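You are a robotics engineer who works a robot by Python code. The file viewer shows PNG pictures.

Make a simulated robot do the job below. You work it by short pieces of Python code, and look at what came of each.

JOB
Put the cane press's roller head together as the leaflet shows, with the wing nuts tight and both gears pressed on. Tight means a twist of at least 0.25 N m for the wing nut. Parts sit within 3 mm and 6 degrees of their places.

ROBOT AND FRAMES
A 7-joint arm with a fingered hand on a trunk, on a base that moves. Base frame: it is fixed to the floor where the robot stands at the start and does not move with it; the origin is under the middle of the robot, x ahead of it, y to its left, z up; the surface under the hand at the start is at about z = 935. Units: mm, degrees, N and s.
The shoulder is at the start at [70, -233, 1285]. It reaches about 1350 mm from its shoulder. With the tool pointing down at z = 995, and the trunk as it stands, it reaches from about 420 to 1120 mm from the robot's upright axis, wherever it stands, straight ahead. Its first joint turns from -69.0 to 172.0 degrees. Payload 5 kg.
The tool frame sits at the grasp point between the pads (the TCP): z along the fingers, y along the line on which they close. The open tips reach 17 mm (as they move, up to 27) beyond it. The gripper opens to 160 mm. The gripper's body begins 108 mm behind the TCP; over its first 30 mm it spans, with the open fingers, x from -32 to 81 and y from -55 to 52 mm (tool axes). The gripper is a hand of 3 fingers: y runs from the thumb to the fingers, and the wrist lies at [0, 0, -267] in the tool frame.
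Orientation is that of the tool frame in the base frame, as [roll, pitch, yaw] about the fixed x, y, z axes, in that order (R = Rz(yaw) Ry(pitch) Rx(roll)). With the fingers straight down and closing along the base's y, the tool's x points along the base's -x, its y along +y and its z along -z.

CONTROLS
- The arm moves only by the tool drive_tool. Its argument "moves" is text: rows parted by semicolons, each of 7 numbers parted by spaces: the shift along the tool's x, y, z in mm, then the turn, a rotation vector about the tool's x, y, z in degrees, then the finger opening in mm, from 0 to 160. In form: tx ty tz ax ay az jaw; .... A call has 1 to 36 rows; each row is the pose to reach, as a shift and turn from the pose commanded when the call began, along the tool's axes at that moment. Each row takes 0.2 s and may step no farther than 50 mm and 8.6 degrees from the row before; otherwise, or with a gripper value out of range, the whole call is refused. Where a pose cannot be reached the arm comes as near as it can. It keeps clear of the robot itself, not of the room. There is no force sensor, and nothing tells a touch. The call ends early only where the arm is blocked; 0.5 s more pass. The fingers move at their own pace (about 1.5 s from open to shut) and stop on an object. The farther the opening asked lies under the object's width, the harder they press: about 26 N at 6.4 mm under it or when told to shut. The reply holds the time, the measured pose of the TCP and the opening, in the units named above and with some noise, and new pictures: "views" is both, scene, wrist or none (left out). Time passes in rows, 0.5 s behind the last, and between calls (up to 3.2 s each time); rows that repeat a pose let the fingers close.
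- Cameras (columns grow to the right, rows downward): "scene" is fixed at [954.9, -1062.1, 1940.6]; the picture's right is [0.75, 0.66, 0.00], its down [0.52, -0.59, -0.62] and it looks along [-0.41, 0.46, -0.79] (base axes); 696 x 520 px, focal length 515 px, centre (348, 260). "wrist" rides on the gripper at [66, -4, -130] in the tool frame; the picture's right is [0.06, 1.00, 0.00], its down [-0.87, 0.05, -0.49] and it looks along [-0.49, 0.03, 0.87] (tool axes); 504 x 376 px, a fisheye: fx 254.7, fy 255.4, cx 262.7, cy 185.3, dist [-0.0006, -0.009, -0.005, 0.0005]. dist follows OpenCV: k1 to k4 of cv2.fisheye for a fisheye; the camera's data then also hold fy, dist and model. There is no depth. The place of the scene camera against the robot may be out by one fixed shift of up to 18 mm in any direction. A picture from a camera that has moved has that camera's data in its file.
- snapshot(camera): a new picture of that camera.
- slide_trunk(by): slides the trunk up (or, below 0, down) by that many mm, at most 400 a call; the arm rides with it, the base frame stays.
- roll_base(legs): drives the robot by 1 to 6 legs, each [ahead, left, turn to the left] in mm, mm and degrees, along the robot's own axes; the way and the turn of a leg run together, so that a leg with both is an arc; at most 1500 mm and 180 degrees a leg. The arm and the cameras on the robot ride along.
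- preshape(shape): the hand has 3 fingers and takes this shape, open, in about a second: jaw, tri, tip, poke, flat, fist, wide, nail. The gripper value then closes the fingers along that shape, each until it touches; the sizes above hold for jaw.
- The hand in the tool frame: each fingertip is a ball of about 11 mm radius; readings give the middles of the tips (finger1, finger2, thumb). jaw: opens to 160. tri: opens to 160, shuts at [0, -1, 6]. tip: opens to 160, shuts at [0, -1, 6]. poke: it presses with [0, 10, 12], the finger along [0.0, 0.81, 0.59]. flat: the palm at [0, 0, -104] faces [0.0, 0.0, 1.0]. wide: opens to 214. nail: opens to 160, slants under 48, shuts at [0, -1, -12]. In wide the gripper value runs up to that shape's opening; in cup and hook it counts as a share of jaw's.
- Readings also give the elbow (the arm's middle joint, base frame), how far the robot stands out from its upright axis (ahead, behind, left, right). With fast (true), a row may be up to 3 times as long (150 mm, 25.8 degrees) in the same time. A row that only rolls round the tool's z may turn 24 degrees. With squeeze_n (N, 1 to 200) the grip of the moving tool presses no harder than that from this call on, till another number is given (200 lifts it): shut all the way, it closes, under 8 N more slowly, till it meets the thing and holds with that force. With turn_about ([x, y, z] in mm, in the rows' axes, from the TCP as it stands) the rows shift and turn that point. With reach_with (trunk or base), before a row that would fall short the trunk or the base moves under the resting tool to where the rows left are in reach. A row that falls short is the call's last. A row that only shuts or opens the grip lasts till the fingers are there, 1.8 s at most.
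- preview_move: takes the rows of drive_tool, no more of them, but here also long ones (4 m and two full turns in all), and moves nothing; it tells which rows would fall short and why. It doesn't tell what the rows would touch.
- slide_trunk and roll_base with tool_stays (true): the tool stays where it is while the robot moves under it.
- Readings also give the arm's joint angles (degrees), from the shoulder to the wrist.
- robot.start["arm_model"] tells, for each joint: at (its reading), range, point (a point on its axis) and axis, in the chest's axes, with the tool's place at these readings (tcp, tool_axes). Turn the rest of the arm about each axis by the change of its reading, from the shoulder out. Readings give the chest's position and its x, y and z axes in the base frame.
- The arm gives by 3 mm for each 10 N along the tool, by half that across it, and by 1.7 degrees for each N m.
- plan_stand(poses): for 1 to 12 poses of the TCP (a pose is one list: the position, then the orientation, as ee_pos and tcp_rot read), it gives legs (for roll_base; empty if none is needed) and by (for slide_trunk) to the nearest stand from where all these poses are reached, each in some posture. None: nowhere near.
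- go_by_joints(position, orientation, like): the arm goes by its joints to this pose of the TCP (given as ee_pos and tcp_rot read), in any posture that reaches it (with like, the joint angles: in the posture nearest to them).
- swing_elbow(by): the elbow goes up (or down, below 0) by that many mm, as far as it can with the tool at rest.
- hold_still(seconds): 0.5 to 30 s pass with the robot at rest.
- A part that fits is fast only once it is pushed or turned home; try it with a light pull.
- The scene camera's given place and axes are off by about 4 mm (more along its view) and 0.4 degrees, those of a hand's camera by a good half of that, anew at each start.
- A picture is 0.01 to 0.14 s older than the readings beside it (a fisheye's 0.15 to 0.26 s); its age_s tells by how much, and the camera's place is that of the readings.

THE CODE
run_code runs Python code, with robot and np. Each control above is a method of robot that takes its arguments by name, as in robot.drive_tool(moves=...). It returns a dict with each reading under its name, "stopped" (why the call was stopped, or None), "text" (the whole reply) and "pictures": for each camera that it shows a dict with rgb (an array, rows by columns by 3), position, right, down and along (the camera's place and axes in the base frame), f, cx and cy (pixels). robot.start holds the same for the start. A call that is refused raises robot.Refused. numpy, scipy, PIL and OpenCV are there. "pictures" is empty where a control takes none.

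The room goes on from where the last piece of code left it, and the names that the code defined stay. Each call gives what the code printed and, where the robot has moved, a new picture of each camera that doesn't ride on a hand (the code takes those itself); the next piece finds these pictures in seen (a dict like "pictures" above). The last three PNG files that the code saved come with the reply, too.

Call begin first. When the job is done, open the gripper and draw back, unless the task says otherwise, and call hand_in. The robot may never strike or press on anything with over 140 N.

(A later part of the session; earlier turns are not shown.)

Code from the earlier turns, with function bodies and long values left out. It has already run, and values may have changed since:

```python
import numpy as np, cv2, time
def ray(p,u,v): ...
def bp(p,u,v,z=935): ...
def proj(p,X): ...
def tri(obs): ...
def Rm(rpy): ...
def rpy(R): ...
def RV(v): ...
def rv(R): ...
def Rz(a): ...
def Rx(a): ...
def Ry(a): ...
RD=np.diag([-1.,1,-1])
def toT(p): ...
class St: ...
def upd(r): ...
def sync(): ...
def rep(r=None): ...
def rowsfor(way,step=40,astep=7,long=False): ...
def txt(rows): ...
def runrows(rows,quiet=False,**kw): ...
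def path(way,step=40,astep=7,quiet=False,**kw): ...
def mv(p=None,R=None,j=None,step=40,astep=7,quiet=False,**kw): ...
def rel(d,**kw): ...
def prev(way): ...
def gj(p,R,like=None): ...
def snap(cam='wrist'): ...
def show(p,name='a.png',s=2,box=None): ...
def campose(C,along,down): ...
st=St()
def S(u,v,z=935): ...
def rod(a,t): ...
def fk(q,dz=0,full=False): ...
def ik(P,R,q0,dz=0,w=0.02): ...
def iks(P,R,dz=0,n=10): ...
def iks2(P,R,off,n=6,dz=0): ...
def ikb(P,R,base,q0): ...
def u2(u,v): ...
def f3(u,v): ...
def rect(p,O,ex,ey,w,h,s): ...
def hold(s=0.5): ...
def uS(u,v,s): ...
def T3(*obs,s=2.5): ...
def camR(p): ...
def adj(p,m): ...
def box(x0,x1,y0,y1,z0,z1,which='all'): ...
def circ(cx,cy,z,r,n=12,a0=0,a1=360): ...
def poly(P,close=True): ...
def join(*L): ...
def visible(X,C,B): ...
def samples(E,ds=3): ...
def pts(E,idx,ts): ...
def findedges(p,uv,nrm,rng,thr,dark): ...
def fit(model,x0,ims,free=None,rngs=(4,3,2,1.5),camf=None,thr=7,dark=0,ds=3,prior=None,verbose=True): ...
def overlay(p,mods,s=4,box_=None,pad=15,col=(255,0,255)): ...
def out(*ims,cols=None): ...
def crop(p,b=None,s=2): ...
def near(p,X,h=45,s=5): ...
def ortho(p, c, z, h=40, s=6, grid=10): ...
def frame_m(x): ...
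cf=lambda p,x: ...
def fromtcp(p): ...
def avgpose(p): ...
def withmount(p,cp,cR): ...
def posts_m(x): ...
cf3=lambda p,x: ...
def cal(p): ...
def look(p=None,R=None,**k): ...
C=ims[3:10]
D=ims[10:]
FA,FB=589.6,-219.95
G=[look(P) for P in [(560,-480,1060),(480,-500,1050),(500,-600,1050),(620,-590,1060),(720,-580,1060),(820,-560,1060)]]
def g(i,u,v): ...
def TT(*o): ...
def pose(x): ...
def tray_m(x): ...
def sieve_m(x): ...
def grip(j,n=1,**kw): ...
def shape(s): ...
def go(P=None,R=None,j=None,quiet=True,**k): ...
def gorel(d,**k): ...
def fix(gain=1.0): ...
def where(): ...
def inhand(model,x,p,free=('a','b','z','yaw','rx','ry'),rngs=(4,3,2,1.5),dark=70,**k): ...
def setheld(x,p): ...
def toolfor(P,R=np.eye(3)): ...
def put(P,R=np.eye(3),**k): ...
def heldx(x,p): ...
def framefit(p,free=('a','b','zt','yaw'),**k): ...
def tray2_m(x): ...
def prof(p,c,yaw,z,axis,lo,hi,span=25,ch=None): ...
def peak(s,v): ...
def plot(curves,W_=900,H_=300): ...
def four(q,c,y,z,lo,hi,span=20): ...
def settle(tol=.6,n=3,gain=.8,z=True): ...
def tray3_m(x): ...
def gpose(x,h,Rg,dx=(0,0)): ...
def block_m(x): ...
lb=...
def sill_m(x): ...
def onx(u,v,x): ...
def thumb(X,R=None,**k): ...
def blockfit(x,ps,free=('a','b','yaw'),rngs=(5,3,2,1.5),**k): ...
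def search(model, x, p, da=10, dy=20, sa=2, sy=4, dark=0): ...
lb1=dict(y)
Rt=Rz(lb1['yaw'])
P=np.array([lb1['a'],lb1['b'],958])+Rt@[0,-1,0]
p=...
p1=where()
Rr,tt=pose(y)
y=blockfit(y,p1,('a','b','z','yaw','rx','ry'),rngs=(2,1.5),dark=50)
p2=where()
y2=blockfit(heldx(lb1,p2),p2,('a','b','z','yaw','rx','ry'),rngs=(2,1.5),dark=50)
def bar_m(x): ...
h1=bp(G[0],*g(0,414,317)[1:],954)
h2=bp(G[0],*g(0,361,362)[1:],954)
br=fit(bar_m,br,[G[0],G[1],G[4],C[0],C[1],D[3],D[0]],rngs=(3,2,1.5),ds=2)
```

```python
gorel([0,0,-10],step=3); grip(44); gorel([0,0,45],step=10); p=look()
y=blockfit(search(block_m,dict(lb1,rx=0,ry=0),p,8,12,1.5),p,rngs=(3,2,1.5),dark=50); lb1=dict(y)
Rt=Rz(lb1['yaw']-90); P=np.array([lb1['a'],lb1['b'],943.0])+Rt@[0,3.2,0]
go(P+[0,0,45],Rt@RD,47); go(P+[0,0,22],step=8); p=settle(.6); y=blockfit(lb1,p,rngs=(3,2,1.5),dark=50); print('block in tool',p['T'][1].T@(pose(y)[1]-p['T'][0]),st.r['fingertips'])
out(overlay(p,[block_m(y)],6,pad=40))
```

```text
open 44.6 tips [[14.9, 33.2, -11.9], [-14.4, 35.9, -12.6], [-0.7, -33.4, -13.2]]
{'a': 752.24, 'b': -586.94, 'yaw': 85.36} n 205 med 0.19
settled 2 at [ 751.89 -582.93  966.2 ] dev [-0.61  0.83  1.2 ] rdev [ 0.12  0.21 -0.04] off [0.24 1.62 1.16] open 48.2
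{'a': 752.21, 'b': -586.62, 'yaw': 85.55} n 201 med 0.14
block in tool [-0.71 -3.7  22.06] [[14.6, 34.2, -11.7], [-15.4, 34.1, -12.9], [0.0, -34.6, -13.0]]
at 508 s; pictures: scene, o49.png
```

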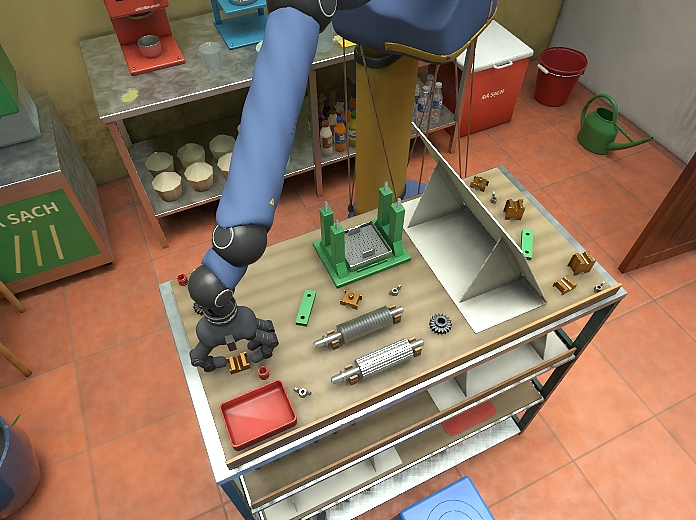

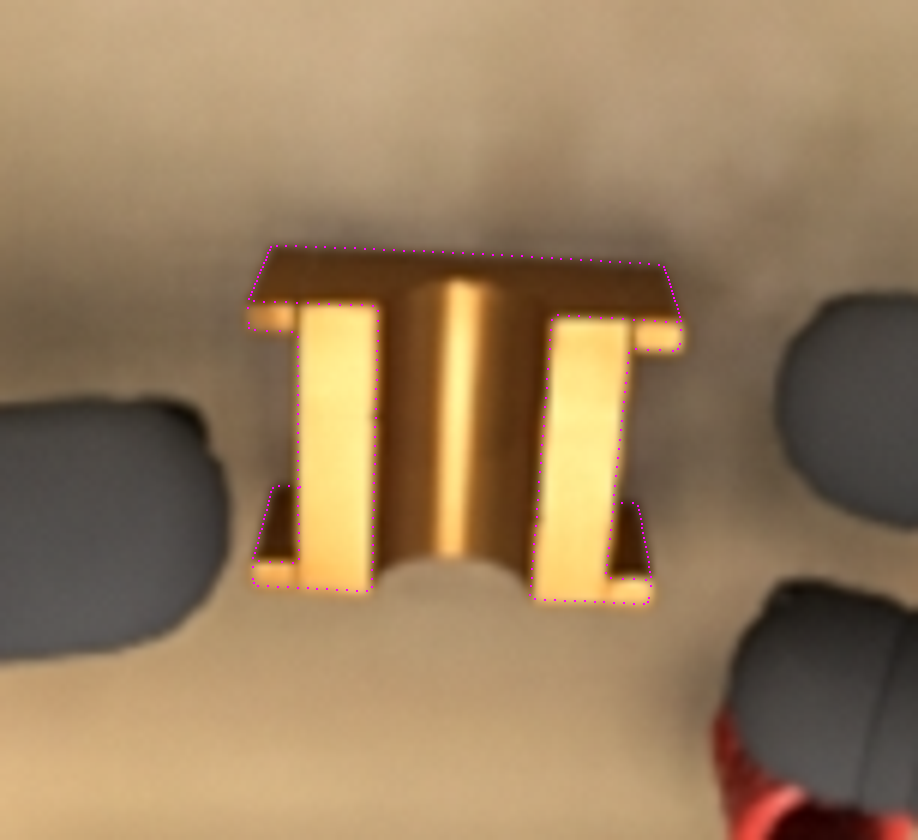

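```python
P=np.array([lb1['a']-.3,lb1['b'],942.3])+Rt@[0,1.5,0]
go(P+[0,0,4],step=5); settle(.6); go(P,step=3); where()
grip(0,squeeze_n=10); hold(1.0); p0=where(); print(st.r['fingertips'])
gorel([0,0,7],step=3); p1=where(); print(st.r['fingertips'])
F6=('a','b','z','yaw','rx','ry')
y=blockfit(dict(lb1,z=950),p1,F6,rngs=(3,2,1.5),dark=50); setheld(y,p1)
hold(10); p2=where(); y2=blockfit(heldx(lb1,p2),p2,F6,rngs=(2,1.5),dark=50); setheld(y2,p2)
out(overlay(p1,[block_m(y)],8,pad=20),overlay(p2,[block_m(y2)],8,pad=20))
```

```text
settled 2 at [ 752.58 -585.93  945.96] dev [ 0.52 -0.48 -0.34] rdev [-0.06 -0.24  0.37] off [-0.71  2.6   3.16] open 48.2
at [ 753.56 -585.85  943.29] dev [ 1.5  -0.4   0.99] rdev [-0.03 -0.21  0.33] open 48.1 q [-16, 104, -59, 52, -22, 49, 26]
open 34.0 tips [[15.2, 27.6, -12.2], [-14.7, 26.0, -11.8], [-0.5, -28.6, -14.1]]
at [ 753.39 -586.13  942.79] dev [ 1.33 -0.68  0.49] rdev [ 0.04 -0.21  0.34] open 32.8 q [-16, 104, -59, 52, -22, 49, 26]
[[14.9, 25.9, -12.3], [-14.7, 26.0, -11.8], [-0.5, -28.6, -14.1]]
at [ 752.81 -585.92  948.61] dev [ 0.75 -0.47 -0.69] rdev [-0.06 -0.24  0.41] open 32.3 q [-15, 104, -60, 52, -22, 49, 26]
[[14.9, 25.9, -12.3], [-14.7, 26.0, -11.8], [-0.5, -28.6, -14.1]]
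{'a': 751.93, 'b': -587.62, 'z': 949.49, 'yaw': 85.5, 'rx': 0.24, 'ry': 0.58} n 111 med 0.14
held at [ 0.75 -1.76 -0.88] [-179.51   -0.54   90.26]
at [ 752.86 -585.67  948.61] dev [ 0.8  -0.22 -0.69] rdev [-0.06 -0.24  0.41] open 32.0 q [-15, 104, -60, 52, -22, 49, 26]
{'a': 751.89, 'b': -587.48, 'z': 949.19, 'yaw': 85.33, 'rx': 0.26, 'ry': -0.74} n 109 med 0.13
held at [ 0.84 -1.88 -0.58] [-179.5     0.78   90.45]
at 527 s; pictures: scene, o50.png
```

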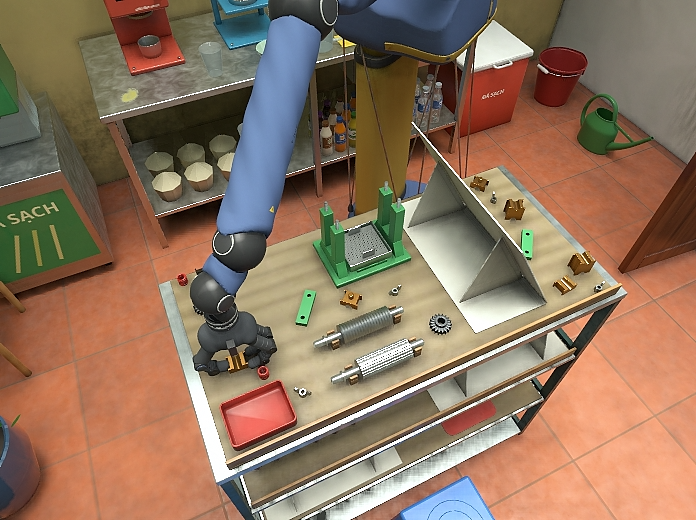

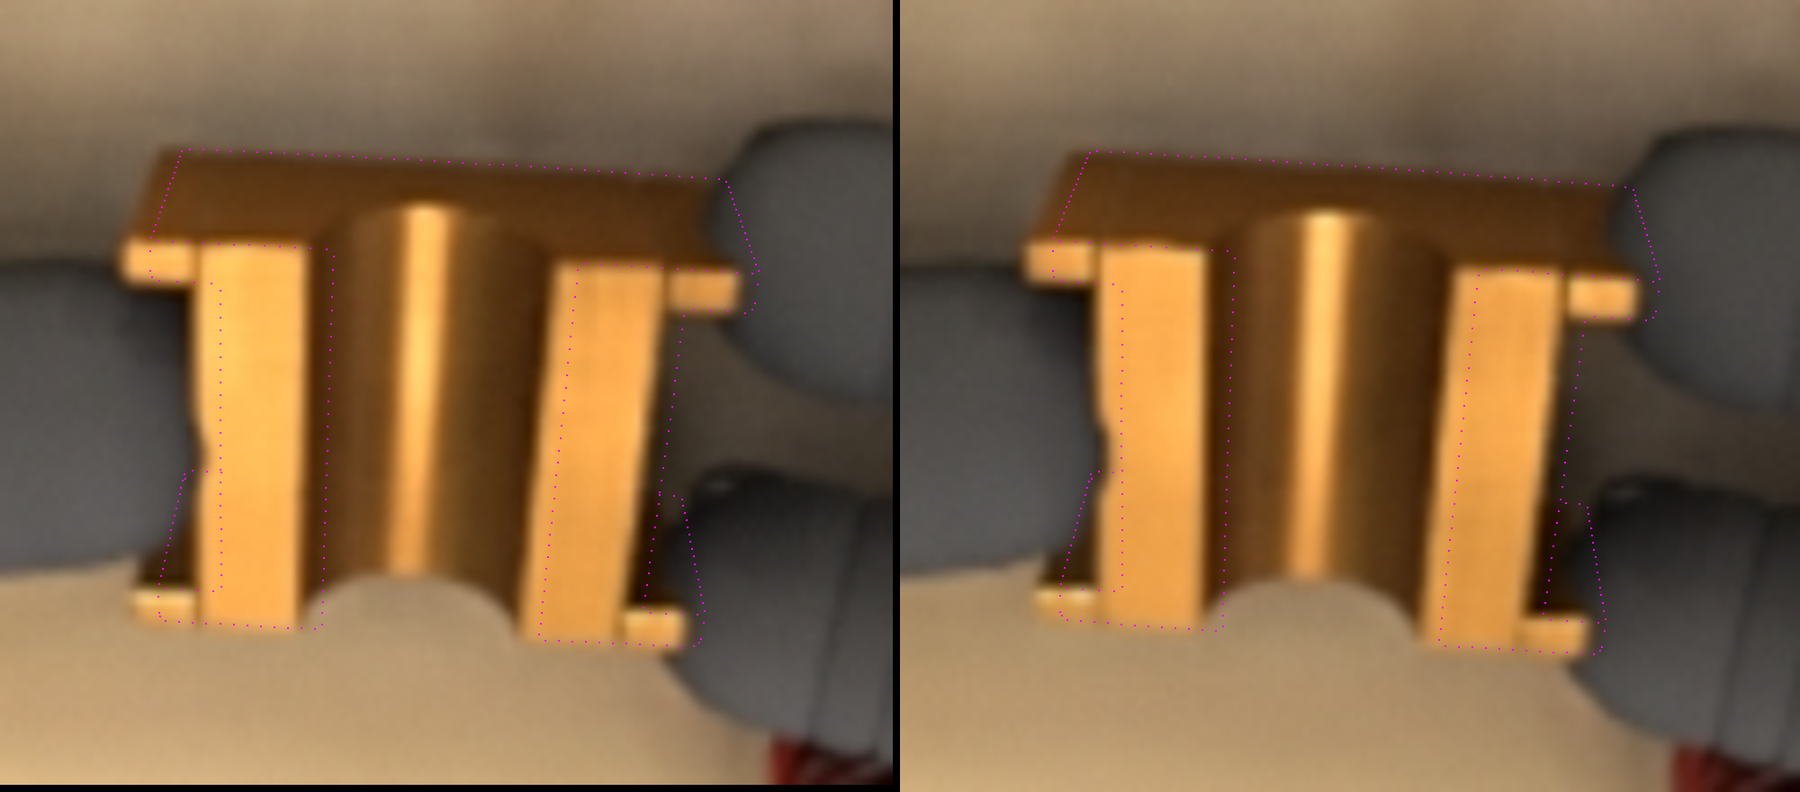

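```python
def hfit(x,p,da=3,free=F6):
    return blockfit(search(block_m,x,p,da,2,.75,2),p,free,rngs=(2,1.5,1.5),dark=50)
y=hfit(heldx(lb1,p2),p2); setheld(dict(y,rx=0,ry=0),p2)
put((752,-587,975),Rz(85.4),step=8); put((720,-520,975),Rz(110),step=20); 
Rb_=Rz(br['yaw']+180)
put((br['a'],br['b'],975),Rb_,step=20); put((br['a'],br['b'],960),Rb_,step=6); p=settle(.6)
y=hfit(heldx(lb1,p),p); yb=fit(bar_m,br,[p],('a','b','yaw'),rngs=(3,2,1.5),dark=50)
out(overlay(p,[block_m(y),bar_m(yb)],4))
```

```text
{'a': 751.69, 'b': -588.94, 'z': 949.36, 'yaw': 85.67, 'rx': 0.28, 'ry': -1.5} n 158 med 0.15
held at [ 0.93 -3.35 -0.75] [-179.76    0.04   90.1 ]
settled 1 at [ 681.58 -402.35  958.94] dev [ 0.33  0.18 -0.31] rdev [ 0.02 -0.23  0.17] off [-0.21  2.5   3.32] open 32.0
{'a': 683.8, 'b': -405.07, 'z': 959.77, 'yaw': 143.67, 'rx': -0.06, 'ry': 0.25} n 164 med 0.21
{'a': 683.38, 'b': -405.07, 'yaw': -35.75} n 73 med 0.32
at 535 s; pictures: scene, o51.png
```

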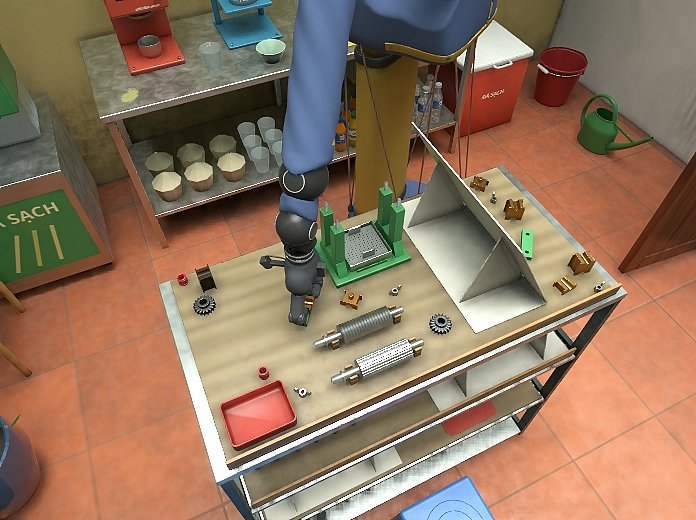

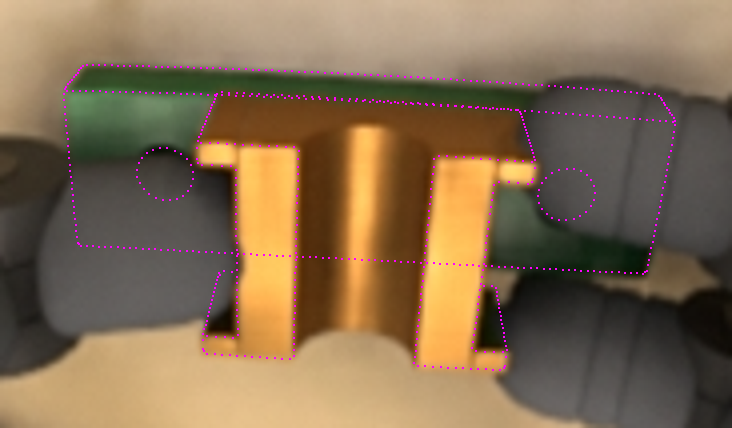

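```python
put((br['a'],br['b'],954),Rb_,step=3); where(); grip(45); gorel([0,0,30],step=8); go((700,-440,1030),Rz(20)@RD); shape('jaw')
Rb=Rx(2)@RD
lb1=dict(lb,a=br['a'],b=br['b'],z=954.5,yaw=br['yaw'],rx=0,ry=0)
P,R=gpose(lb1,5.5,Rb); go(P+[0,0,60],R,48); go(P+[0,0,30],step=15); p=settle(.7)
y=blockfit(search(block_m,lb1,p,4,6,1,2),p,rngs=(2,1.5),dark=50); lb1=dict(y)
P,R=gpose(lb1,5.5,Rb); go(P,R,step=8); p=settle(.6); y=blockfit(lb1,p,rngs=(3,2,1.5),dark=50); print('block in tool',p['T'][1].T@(pose(y)[1]-p['T'][0]))
grip(0,squeeze_n=14); hold(1.0); p0=where(); print(st.r['fingertips'])
gorel([0,0,6],step=3); p1=where(); y=hfit(dict(lb1,z=960.5),p1); setheld(y,p1)
hold(10); p2=where(); y2=hfit(heldx(lb1,p2),p2); setheld(y2,p2)
out(overlay(p1,[block_m(y)],8,pad=20),overlay(p2,[block_m(y2)],8,pad=20))
```

```text
at [ 680.76 -402.79  954.47] dev [-0.48 -0.27  1.22] rdev [-0.01 -0.21  0.16] open 32.4 q [-17, 121, -67, 90, -4, 29, -12]
open 48.0 tips [[14.6, 33.3, -12.6], [-15.7, 34.2, -11.6], [-0.5, -35.9, -13.6]]
jaw 153.6 [[15.1, 88.8, 6.1], [-15.0, 89.0, 5.5], [-0.6, -86.8, 6.0]]
settled 2 at [ 683.83 -405.67  995.  ] dev [ 0.09 -0.89 -0.83] rdev [-0.08 -0.06  0.18] off [-0.78  3.35  1.91] open 47.1
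{'a': 683.29, 'b': -405.03, 'yaw': -36.06} n 206 med 0.21
settled 1 at [ 684.12 -404.55  966.59] dev [ 0.48 -0.01  0.76] rdev [-0.06 -0.05 -0.13] off [-1.62  2.72  1.71] open 47.1
{'a': 683.65, 'b': -405.32, 'yaw': -36.17} n 202 med 0.41
block in tool [-0.05 -1.31 12.05]
open 26.8 tips [[14.6, 24.0, 6.5], [-14.6, 22.4, 5.8], [-0.8, -26.0, 5.1]]
at [ 684.17 -404.53  966.29] dev [0.53 0.02 0.46] rdev [-0.06 -0.05 -0.13] open 27.2 q [8, 117, -71, 88, -26, 28, 64]
[[14.6, 24.0, 6.5], [-14.6, 22.4, 5.8], [-0.4, -25.3, 3.7]]
at [ 685.43 -405.32  972.39] dev [ 1.79 -0.78  0.56] rdev [-0.06 -0.06 -0.07] open 27.2 q [8, 117, -71, 88, -26, 29, 64]
{'a': 684.39, 'b': -404.9, 'z': 963.5, 'yaw': -37.31, 'rx': -1.59, 'ry': -0.07} n 202 med 0.19
held at [ 1.1  -0.58  8.87] [ 176.43    0.03 -178.83]
at [ 685.43 -405.32  972.34] dev [ 1.79 -0.78  0.51] rdev [-0.06 -0.06 -0.07] open 27.2 q [8, 117, -71, 88, -26, 29, 64]
{'a': 684.4, 'b': -405.18, 'z': 963.06, 'yaw': -36.91, 'rx': -0.3, 'ry': 0.55} n 185 med 0.18
held at [ 0.93 -0.81  9.26] [ 177.72   -0.6  -179.2 ]
at 566 s; pictures: scene, o52.png
```

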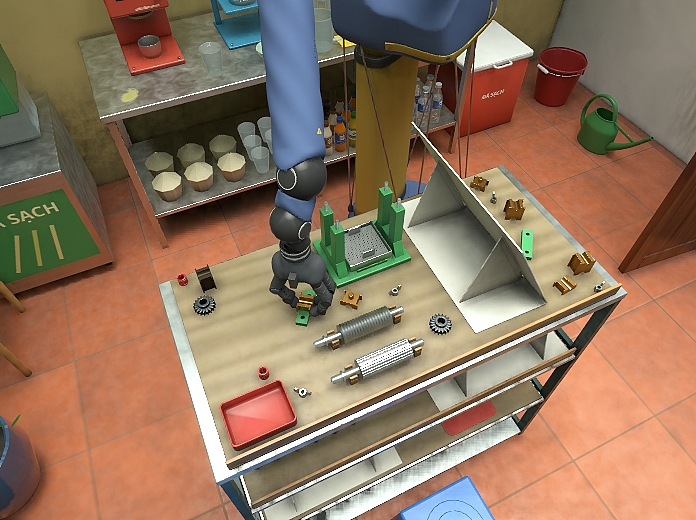

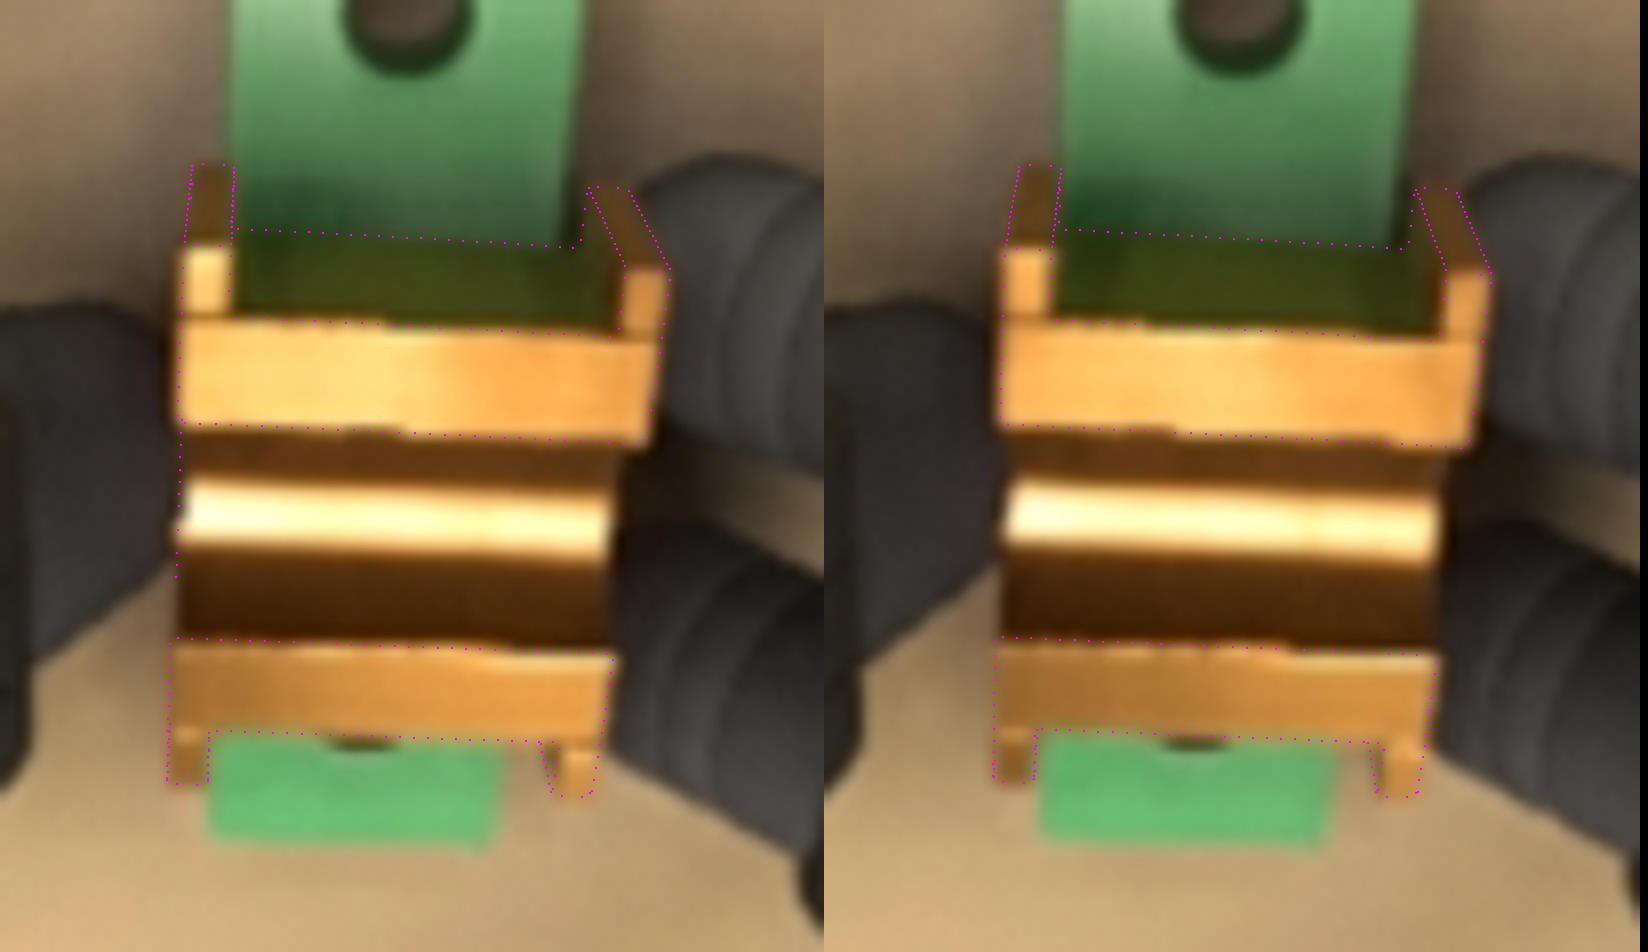

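```python
ya=blockfit(lb1,p,F6,rngs=(2,1.5),dark=50); print(p['T'][1].T@(pose(ya)[1]-p['T'][0]))
yb=blockfit(ya,p0,F6,rngs=(2,1.5),dark=50); print(p0['T'][1].T@(pose(yb)[1]-p0['T'][0]))
yc=blockfit(lb1,p,('a','b','yaw','w','l','f','g','h','r'),rngs=(2,1.5,1.5),dark=50)
yd=blockfit(heldx(yc,p2),p2,F6,rngs=(2,1.5,1.5),dark=50); setheld(yd,p2)
SB=(FB-75,FB+75)
put((684,-405,1150),Rz(-20),step=25); put((FA,SB[0],1150),step=25); put((FA,SB[0],1112),step=12); p=settle(.6)
y=hfit(heldx(yc,p),p); f=framefit(p,('a','b','yaw'))
out(overlay(p,[block_m(y),posts_m(f)],4,(170,50,370,270)))
```

```text
{'a': 682.88, 'b': -405.09, 'z': 956.75, 'yaw': -36.5, 'rx': -0.7, 'ry': -0.66} n 201 med 0.22
[ 0.7  -1.5   9.79]
{'a': 683.22, 'b': -404.14, 'z': 957.41, 'yaw': -37.24, 'rx': -1.55, 'ry': -0.31} n 186 med 0.2
[ 1.02 -0.55  8.86]
{'a': 683.82, 'b': -405.42, 'yaw': -36.34, 'w': 16.28, 'l': 15.86, 'f': 21.26, 'g': 12.89, 'h': 17.25, 'r': 8.46} n 209 med 0.19
{'a': 685.33, 'b': -405.71, 'z': 960.58, 'yaw': -36.9, 'rx': -0.28, 'ry': 1.12} n 189 med 0.19
held at [-0.13 -0.77 11.74] [ 177.73   -1.18 -179.19]
settled 2 at [ 589.29 -295.5  1123.94] dev [ 0.07 -0.86  0.19] rdev [-0.14  0.02 -0.12] off [-0.31  4.44  1.98] open 27.2
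{'a': 589.88, 'b': -295.9, 'z': 1112.2, 'yaw': 0.05, 'rx': -0.17, 'ry': -0.42} n 209 med 0.22
{'a': 589.54, 'b': -219.72, 'yaw': -0.18} n 314 med 0.24
at 575 s; pictures: scene, o53.png
```

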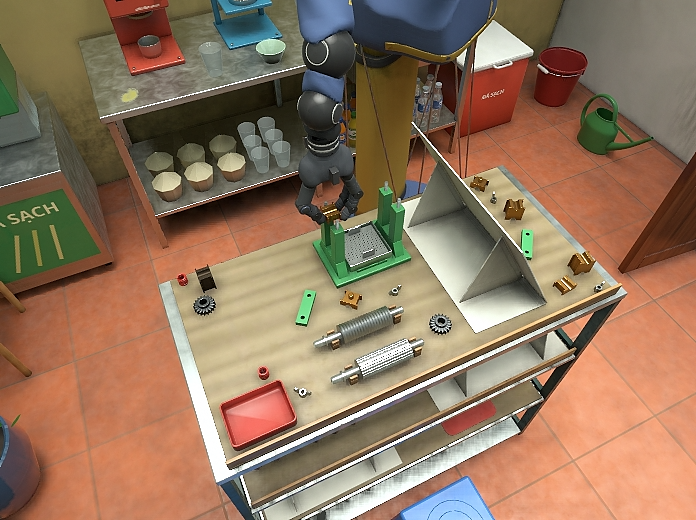

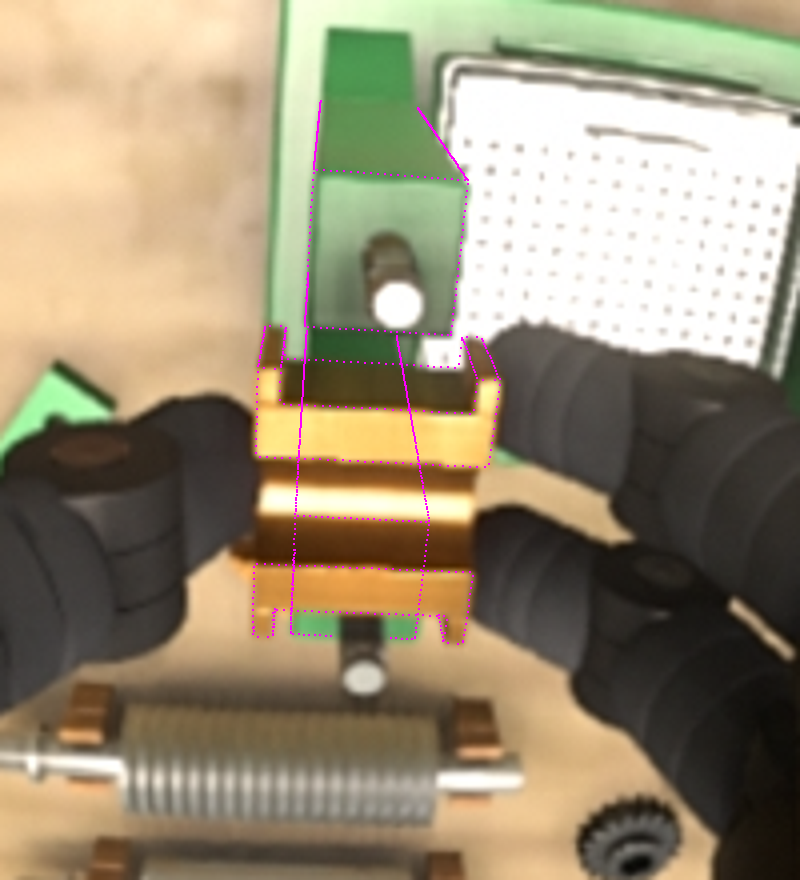

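```python
lbc=dict(yc)
def slot_m(x):
    L=[]
    for sa in(-1,1):
        L.append(box(sa*17,sa*42,-11.6,11.6,x['z0'],x['zt'],'topv'))
        L.append(box(sa*30-4.5,sa*30+4.5,-4.5,4.5,x['zt'],1127,'none'))
    return (*join(*L),Rz(x['yaw']),np.array([x['a'],x['b'],0]))
def partmask(p,mod,grow=2):
    E,B,R,t=mod; U=proj(p,E.reshape(-1,3)@R.T+t); m=np.zeros(p['rgb'].shape[:2],np.uint8)
    return m,U
def slotrel(p,xb,sb,z0=1030):
    y=blockfit(heldx(xb,p),p,('a','b','yaw'),rngs=(2,1.5),dark=50,verbose=False)
    q=dict(p); hsv=cv2.cvtColor(p['rgb'],cv2.COLOR_RGB2HSV)
    grn=((hsv[...,0]>45)&(hsv[...,0]<80)&(hsv[...,1]>40)).astype(np.uint8)
    brass=((hsv[...,0]<30)&(hsv[...,1]>130)).astype(np.uint8)
    q['mask']=(cv2.dilate(grn,np.ones((3,3)))==0)|(cv2.dilate(brass,np.ones((5,5)))>0)
    f=fit(slot_m,dict(a=FA,b=sb,yaw=-.05,zt=1101,z0=z0),[q],('a','b'),rngs=(3,2,1.5),dark=45,ds=1.5,verbose=False)
    d=np.array([y['a']-f['a'],y['b']-f['b'],y['z']]); print('rel',d,'yaw',round(y['yaw'],2),'slot',round(f['a'],2),round(f['b'],2),'dev',p['T'][0]-st.gp,rv(p['T'][1]@st.gR.T))
    return d,y,f
def servo(xb,sb,z,Rp=np.eye(3),tol=.3,n=4):
    put((FA,sb,z),Rp,step=6)
    for i in range(n):
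        p=look(); d,y,f=slotrel(p,xb,sb)
        if np.abs(d[:2]).max()<tol or i==n-1: break
        st.off[:2]+=d[:2]*.9; go()
    return p,y,f
p,y,f=servo(lbc,SB[0],1104)
out(overlay(p,[block_m(y),slot_m(f)],7,(200,80,340,230)))
```

```text
rel [  -0.94   -1.88 1104.03] yaw 0.1 slot 590.25 -295.55 dev [-0.38 -2.46  0.03] [-0.11  0.05 -0.1 ]
rel [  -0.1    -0.24 1103.48] yaw 0.05 slot 590.41 -294.56 dev [ 0.6   0.28 -0.52] [-0.15  0.04 -0.06]
at 577 s; pictures: scene, o54.png
```

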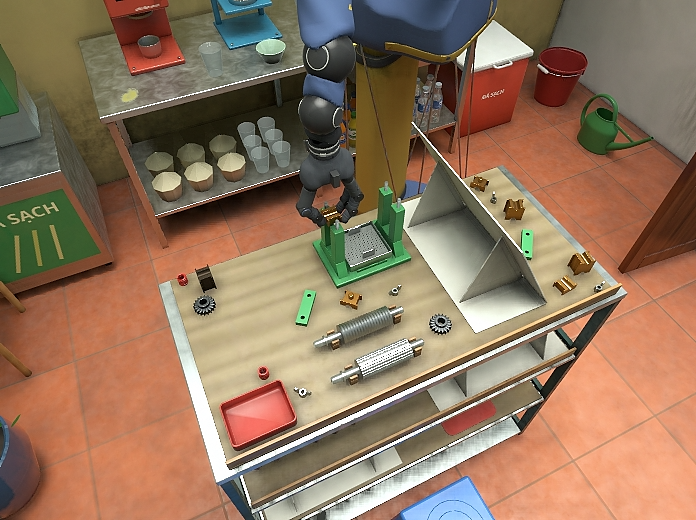

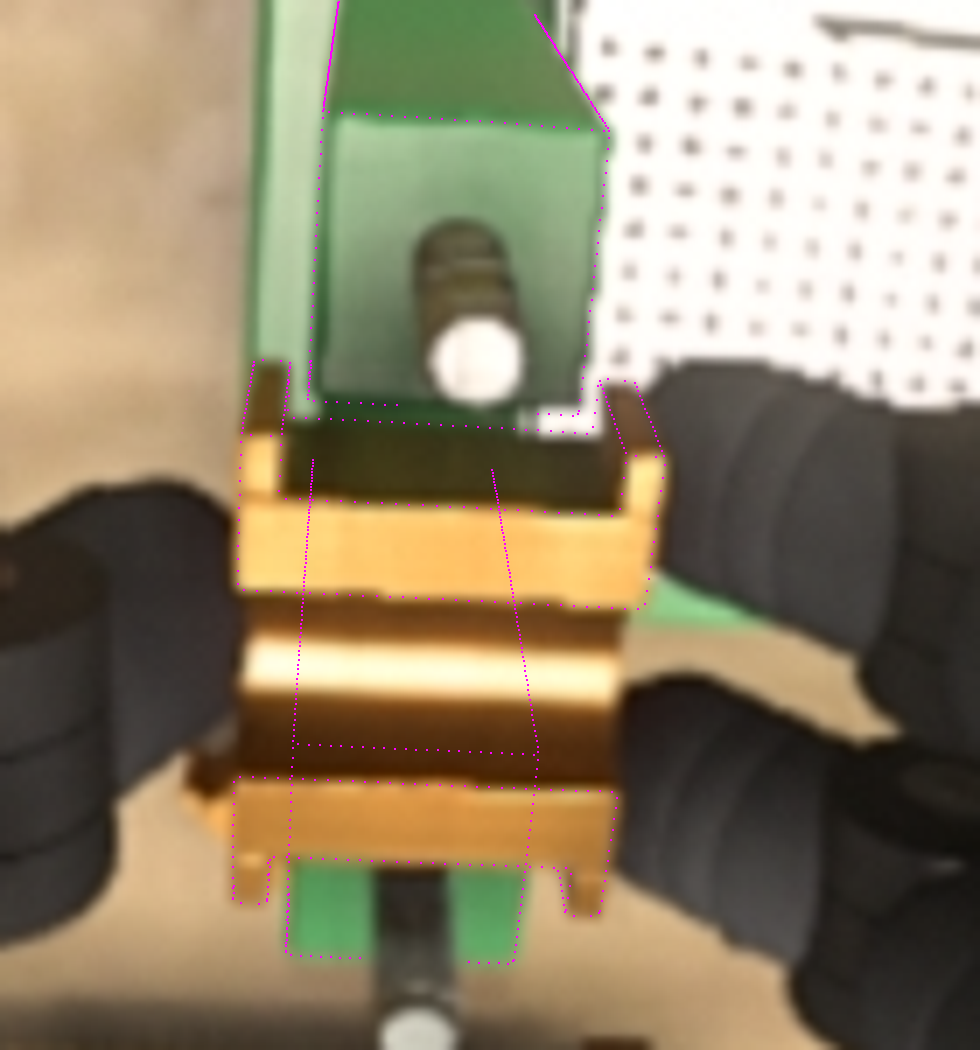

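```python
def inh(p,x):
    y=blockfit(heldx(x,p),p,F6,rngs=(2,1.5),dark=50,verbose=False); R,t=pose(y); tt,tR=p['T']
    print('   slip',tR.T@(t-tt)-st.hp,rv(R@(tR@st.hR).T)); return y
for z in (1101,1098,1094):
    put((FA,SB[0],z),step=3); p=look(); d,y,f=slotrel(p,lbc,SB[0]); inh(p,lbc)
    if p['T'][0][2]-st.gp[2]>2.2: break
out(overlay(p,[block_m(y),slot_m(f)],7,(200,80,340,230)))
```

```text
rel [   0.11   -0.03 1101.37] yaw 0.02 slot 589.95 -294.96 dev [0.37 0.13 0.37] [-0.14  0.06 -0.1 ]
   slip [-0.21 -0.33 -0.13] [-0.63 -0.57 -0.12]
rel [  -0.31    0.04 1098.56] yaw -0.01 slot 589.63 -295.03 dev [-0.34  0.18  0.56] [-0.15  0.07 -0.12]
   slip [ 0.37 -0.38 -0.81] [-0.69  0.11 -0.06]
rel [  -0.08    0.18 1094.28] yaw 0.2 slot 590.25 -294.53 dev [0.41 0.74 0.28] [-0.11  0.04 -0.07]
   slip [ 0.36 -0.3  -0.92] [-0.28  0.22  0.06]
at 581 s; pictures: scene, o55.png
```

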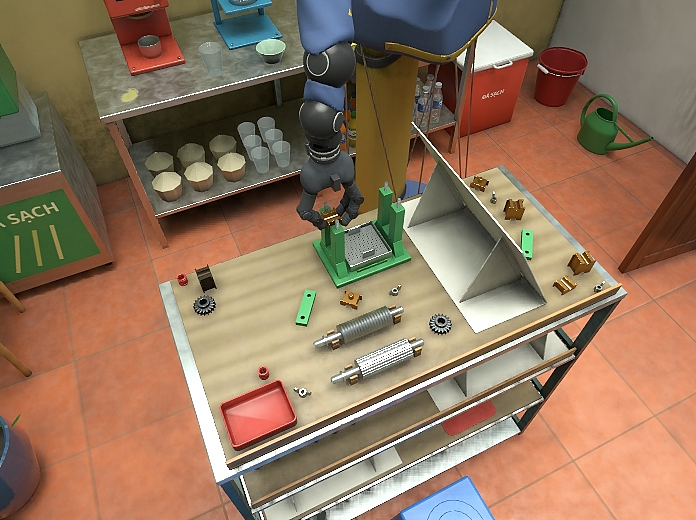

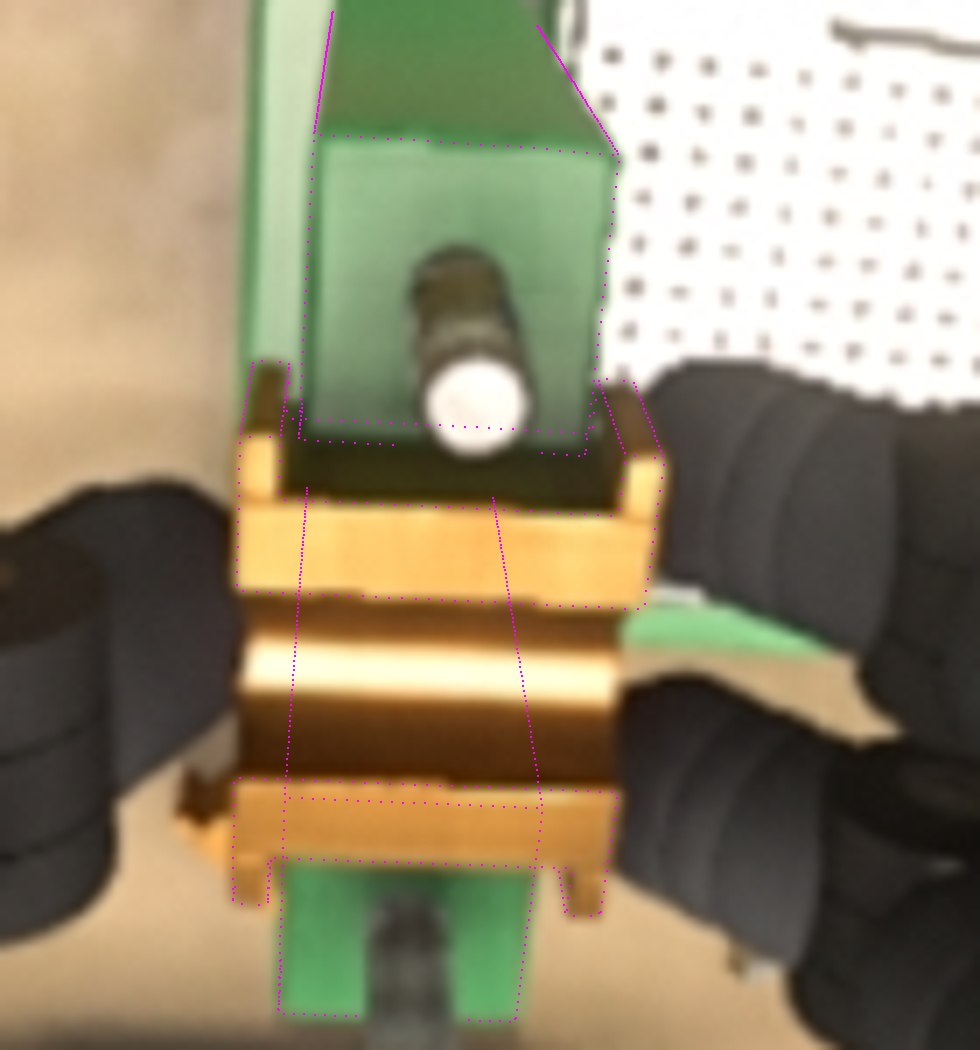

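```python
def descend(zs,sb,Rp=np.eye(3),lim=2.2,step=5,a=None):
    for z in zs:
        put((FA if a is None else a,sb,z),Rp,step=step); p=where(); d=p['T'][0]-st.gp
        st.off[:2]+=.35*d[:2]
        if d[2]>lim: print('BLOCKED'); break
    return p
p=descend((1085,1070,1055,1040,1025,1015,1011),SB[0])
out(crop(p,None,2),crop(snap('scene'),(290,170,390,290),7))
```

```text
at [ 589.23 -294.52 1096.23] dev [ 0.01  0.12 -0.52] rdev [-0.11  0.04 -0.15] open 27.1 q [7, 136, -72, 113, -19, 26, 36]
at [ 590.18 -294.19 1081.53] dev [ 0.96  0.45 -0.22] rdev [-0.14  0.04 -0.08] open 27.1 q [7, 135, -72, 112, -19, 25, 36]
at [ 588.93 -295.15 1066.6 ] dev [-0.29 -0.5  -0.15] rdev [-0.13  0.01 -0.1 ] open 27.1 q [7, 134, -72, 112, -19, 24, 36]
at [ 589.8  -294.5  1051.73] dev [ 0.58  0.15 -0.03] rdev [-0.14  0.05 -0.13] open 27.1 q [7, 132, -73, 112, -19, 22, 36]
at [ 588.81 -293.39 1036.84] dev [-0.41  1.26  0.09] rdev [-0.12  0.03 -0.12] open 27.1 q [6, 131, -73, 112, -18, 21, 36]
at [ 589.82 -294.46 1025.49] dev [ 0.6   0.19 -1.26] rdev [-0.12  0.03 -0.1 ] open 27.2 q [6, 130, -73, 111, -18, 21, 36]
at [ 589.68 -295.17 1022.87] dev [ 0.47 -0.53  0.11] rdev [-0.19  0.06 -0.09] open 27.1 q [6, 130, -73, 111, -18, 20, 36]
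at 591 s; pictures: scene, o56.png
```

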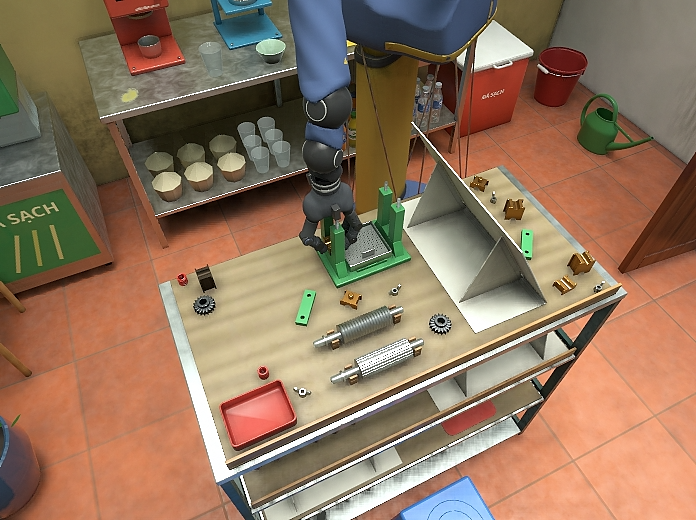

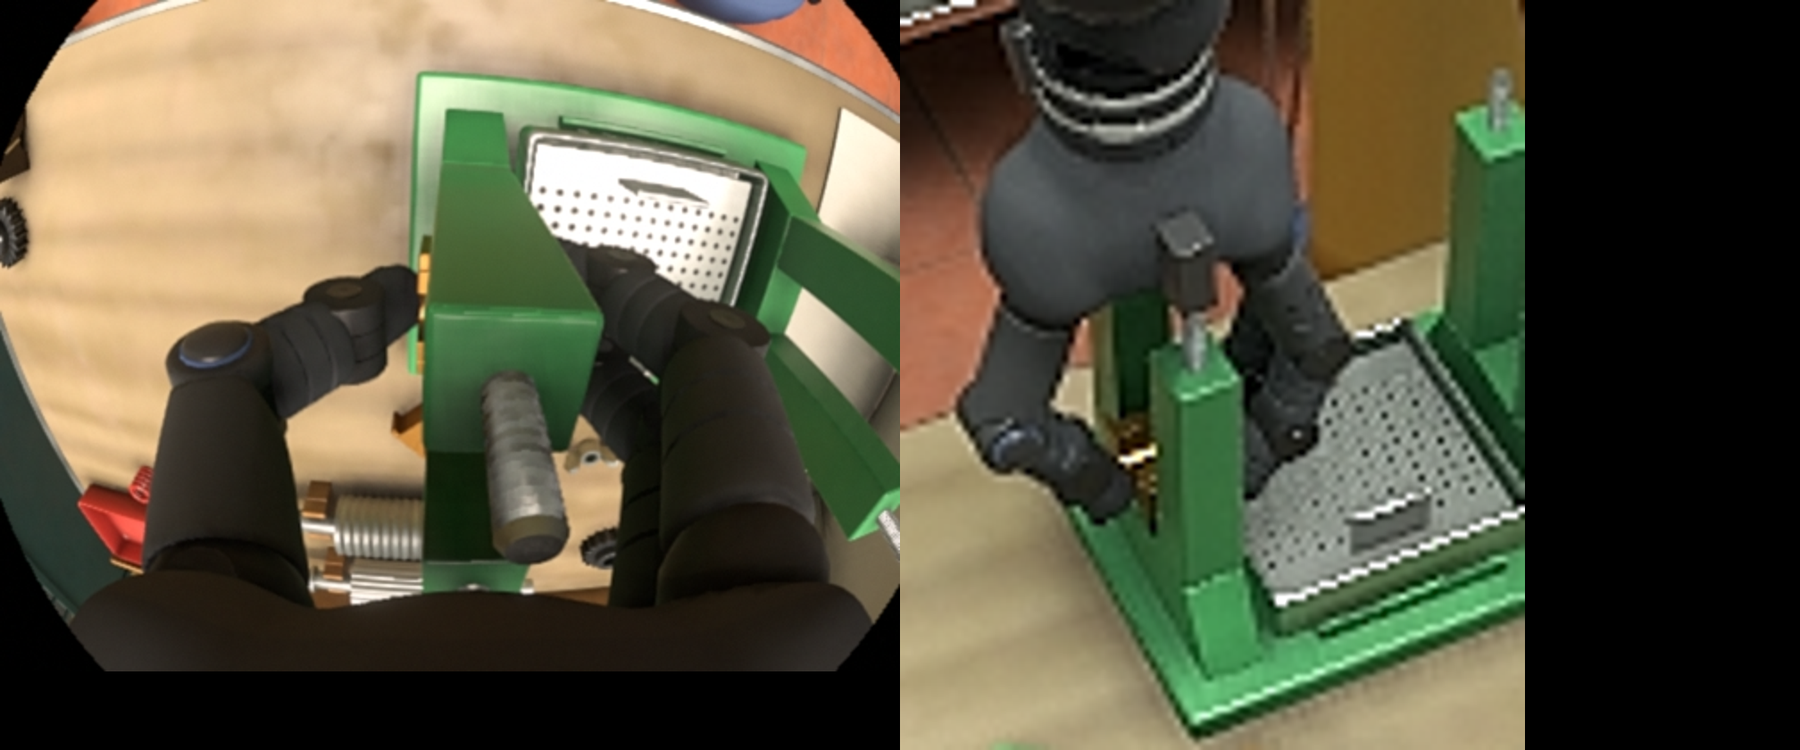

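```python
p=descend((1008.5,),SB[0],step=2); grip(38); hold(.5); grip(50)
gorel([0,0,30],step=10); gorel([0,0,100],step=25,j=60); p=look(); 
q=look((650,-330,1170),Rz(60)@RD,j=120)
y=blockfit(dict(lbc,a=FA,b=SB[0],z=993.5,yaw=0,rx=0,ry=0),[q],('a','b','z','yaw'),rngs=(3,2,1.5),dark=40)
out(near(p,(FA,SB[0],1005),40,10),overlay(q,[block_m(y)],10,pad=20))
```

```text
at [ 589.85 -295.1  1020.36] dev [ 0.63 -0.46  0.1 ] rdev [-0.14  0.   -0.13] open 27.1 q [6, 130, -73, 111, -18, 20, 36]
open 38.8 tips [[15.2, 29.8, 5.6], [-14.7, 29.9, 7.2], [-0.8, -31.2, 3.7]]
open 50.4 tips [[15.2, 35.3, 5.8], [-15.2, 34.7, 5.9], [0.0, -36.4, 3.5]]
{'a': 589.81, 'b': -292.74, 'z': 986.13, 'yaw': 0.6} n 183 med 0.23
at 601 s; pictures: scene, o57.png
```

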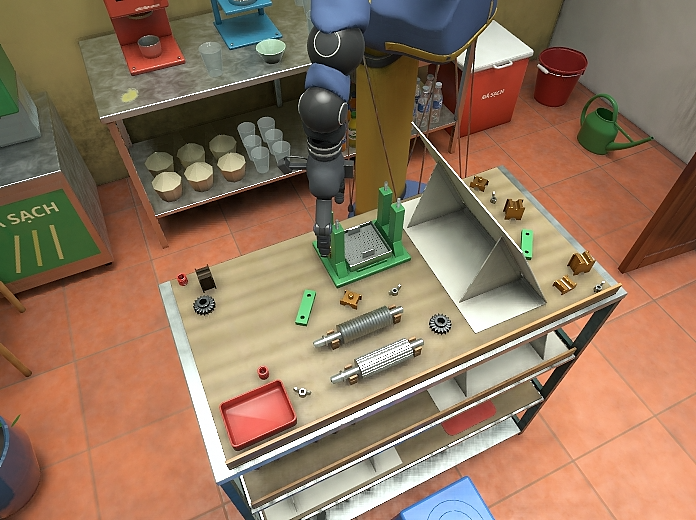

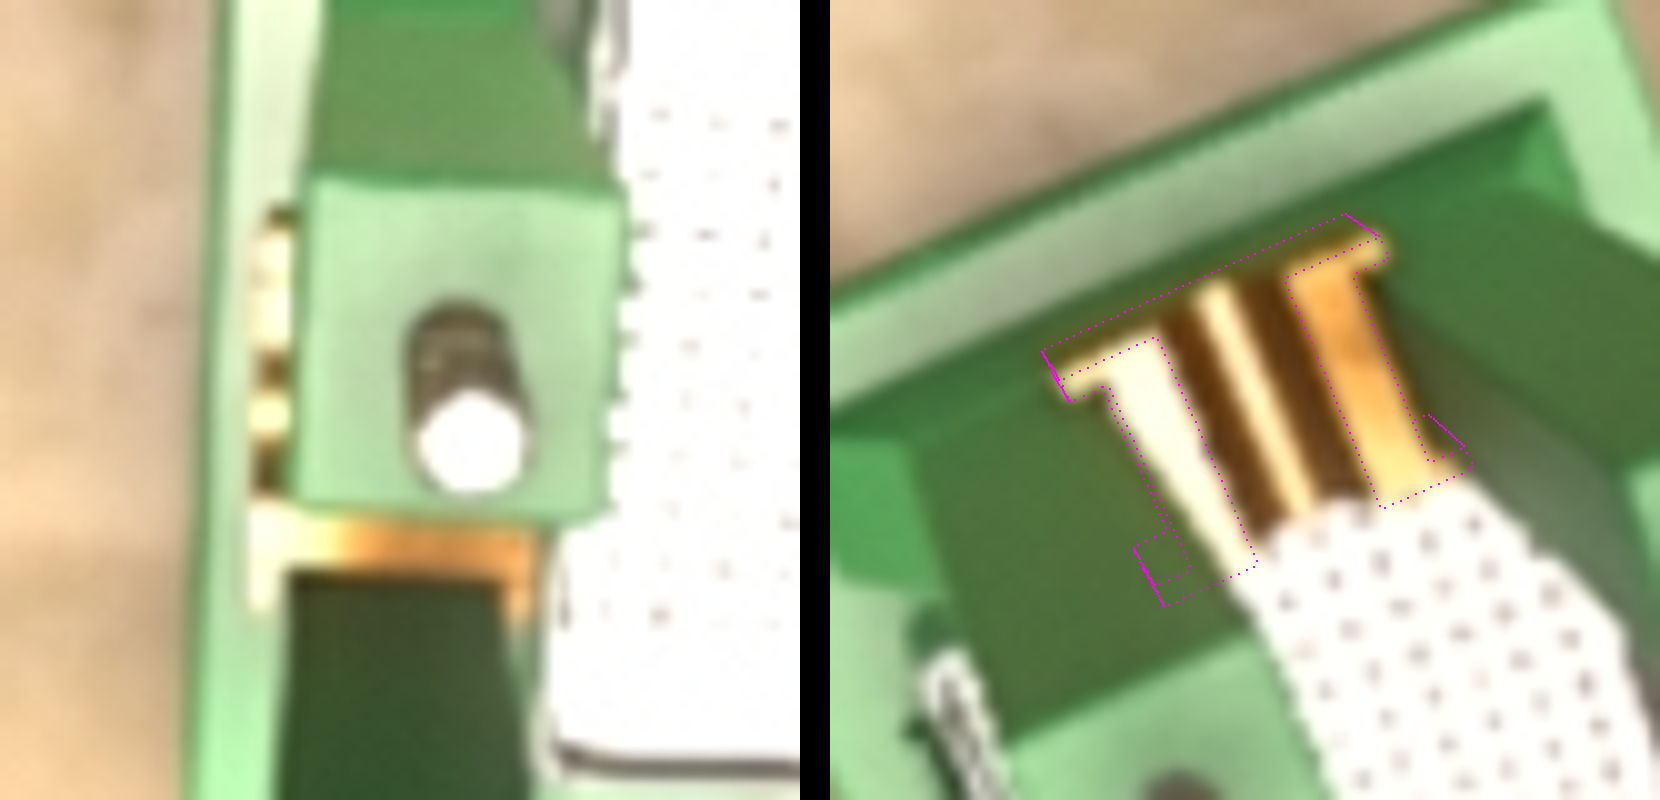

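```python
print(blockfit(dict(y,b=SB[0],z=993),[q],('a','z','yaw'),rngs=(3,2,1.5),dark=40)['z'])
def toleft(R=RD,j=None):
    go((st.gp[0],st.gp[1],1290)); go((650,-200,1290),R,j); go((700,200,1290))
def toright(R=RD,j=None,P=(620,-230,1290)):
    go((st.gp[0],max(st.gp[1],170),st.gp[2])); go((st.gp[0],st.gp[1],1290)); go((680,100,1290),R,j); go(P)
st.gp=st.cp+st.off; st.gR=st.cR.copy()
toleft(j=60)
K=[]
for P,R in [((760,220,1050),RD),((850,220,1040),RD),((900,220,1040),RD),((860,230,1040),Rz(-80)@RD),((740,230,1040),Rz(-80)@RD),((620,220,1040),Rz(-80)@RD),((520,220,1040),Rz(-60)@RD),((560,220,1050),RD),((650,220,1050),RD)]:
    go(P,R); K.append(look())
rep()
out(*[crop(p,(60,0,460,300),1.5) for p in K],cols=3)
```

```text
{'a': 590.53, 'z': 992.63, 'yaw': 0.06} n 176 med 0.29
992.6278830020543
t 628.3 p [ 650.25  219.91 1048.4 ] err [-0.02  2.89  0.38] rerr [-0.32  0.27  0.08] open 60.7 q [-37, 118, 21, 128, -62, 6, 84] stop None
at 628 s; pictures: scene, o58.png
```

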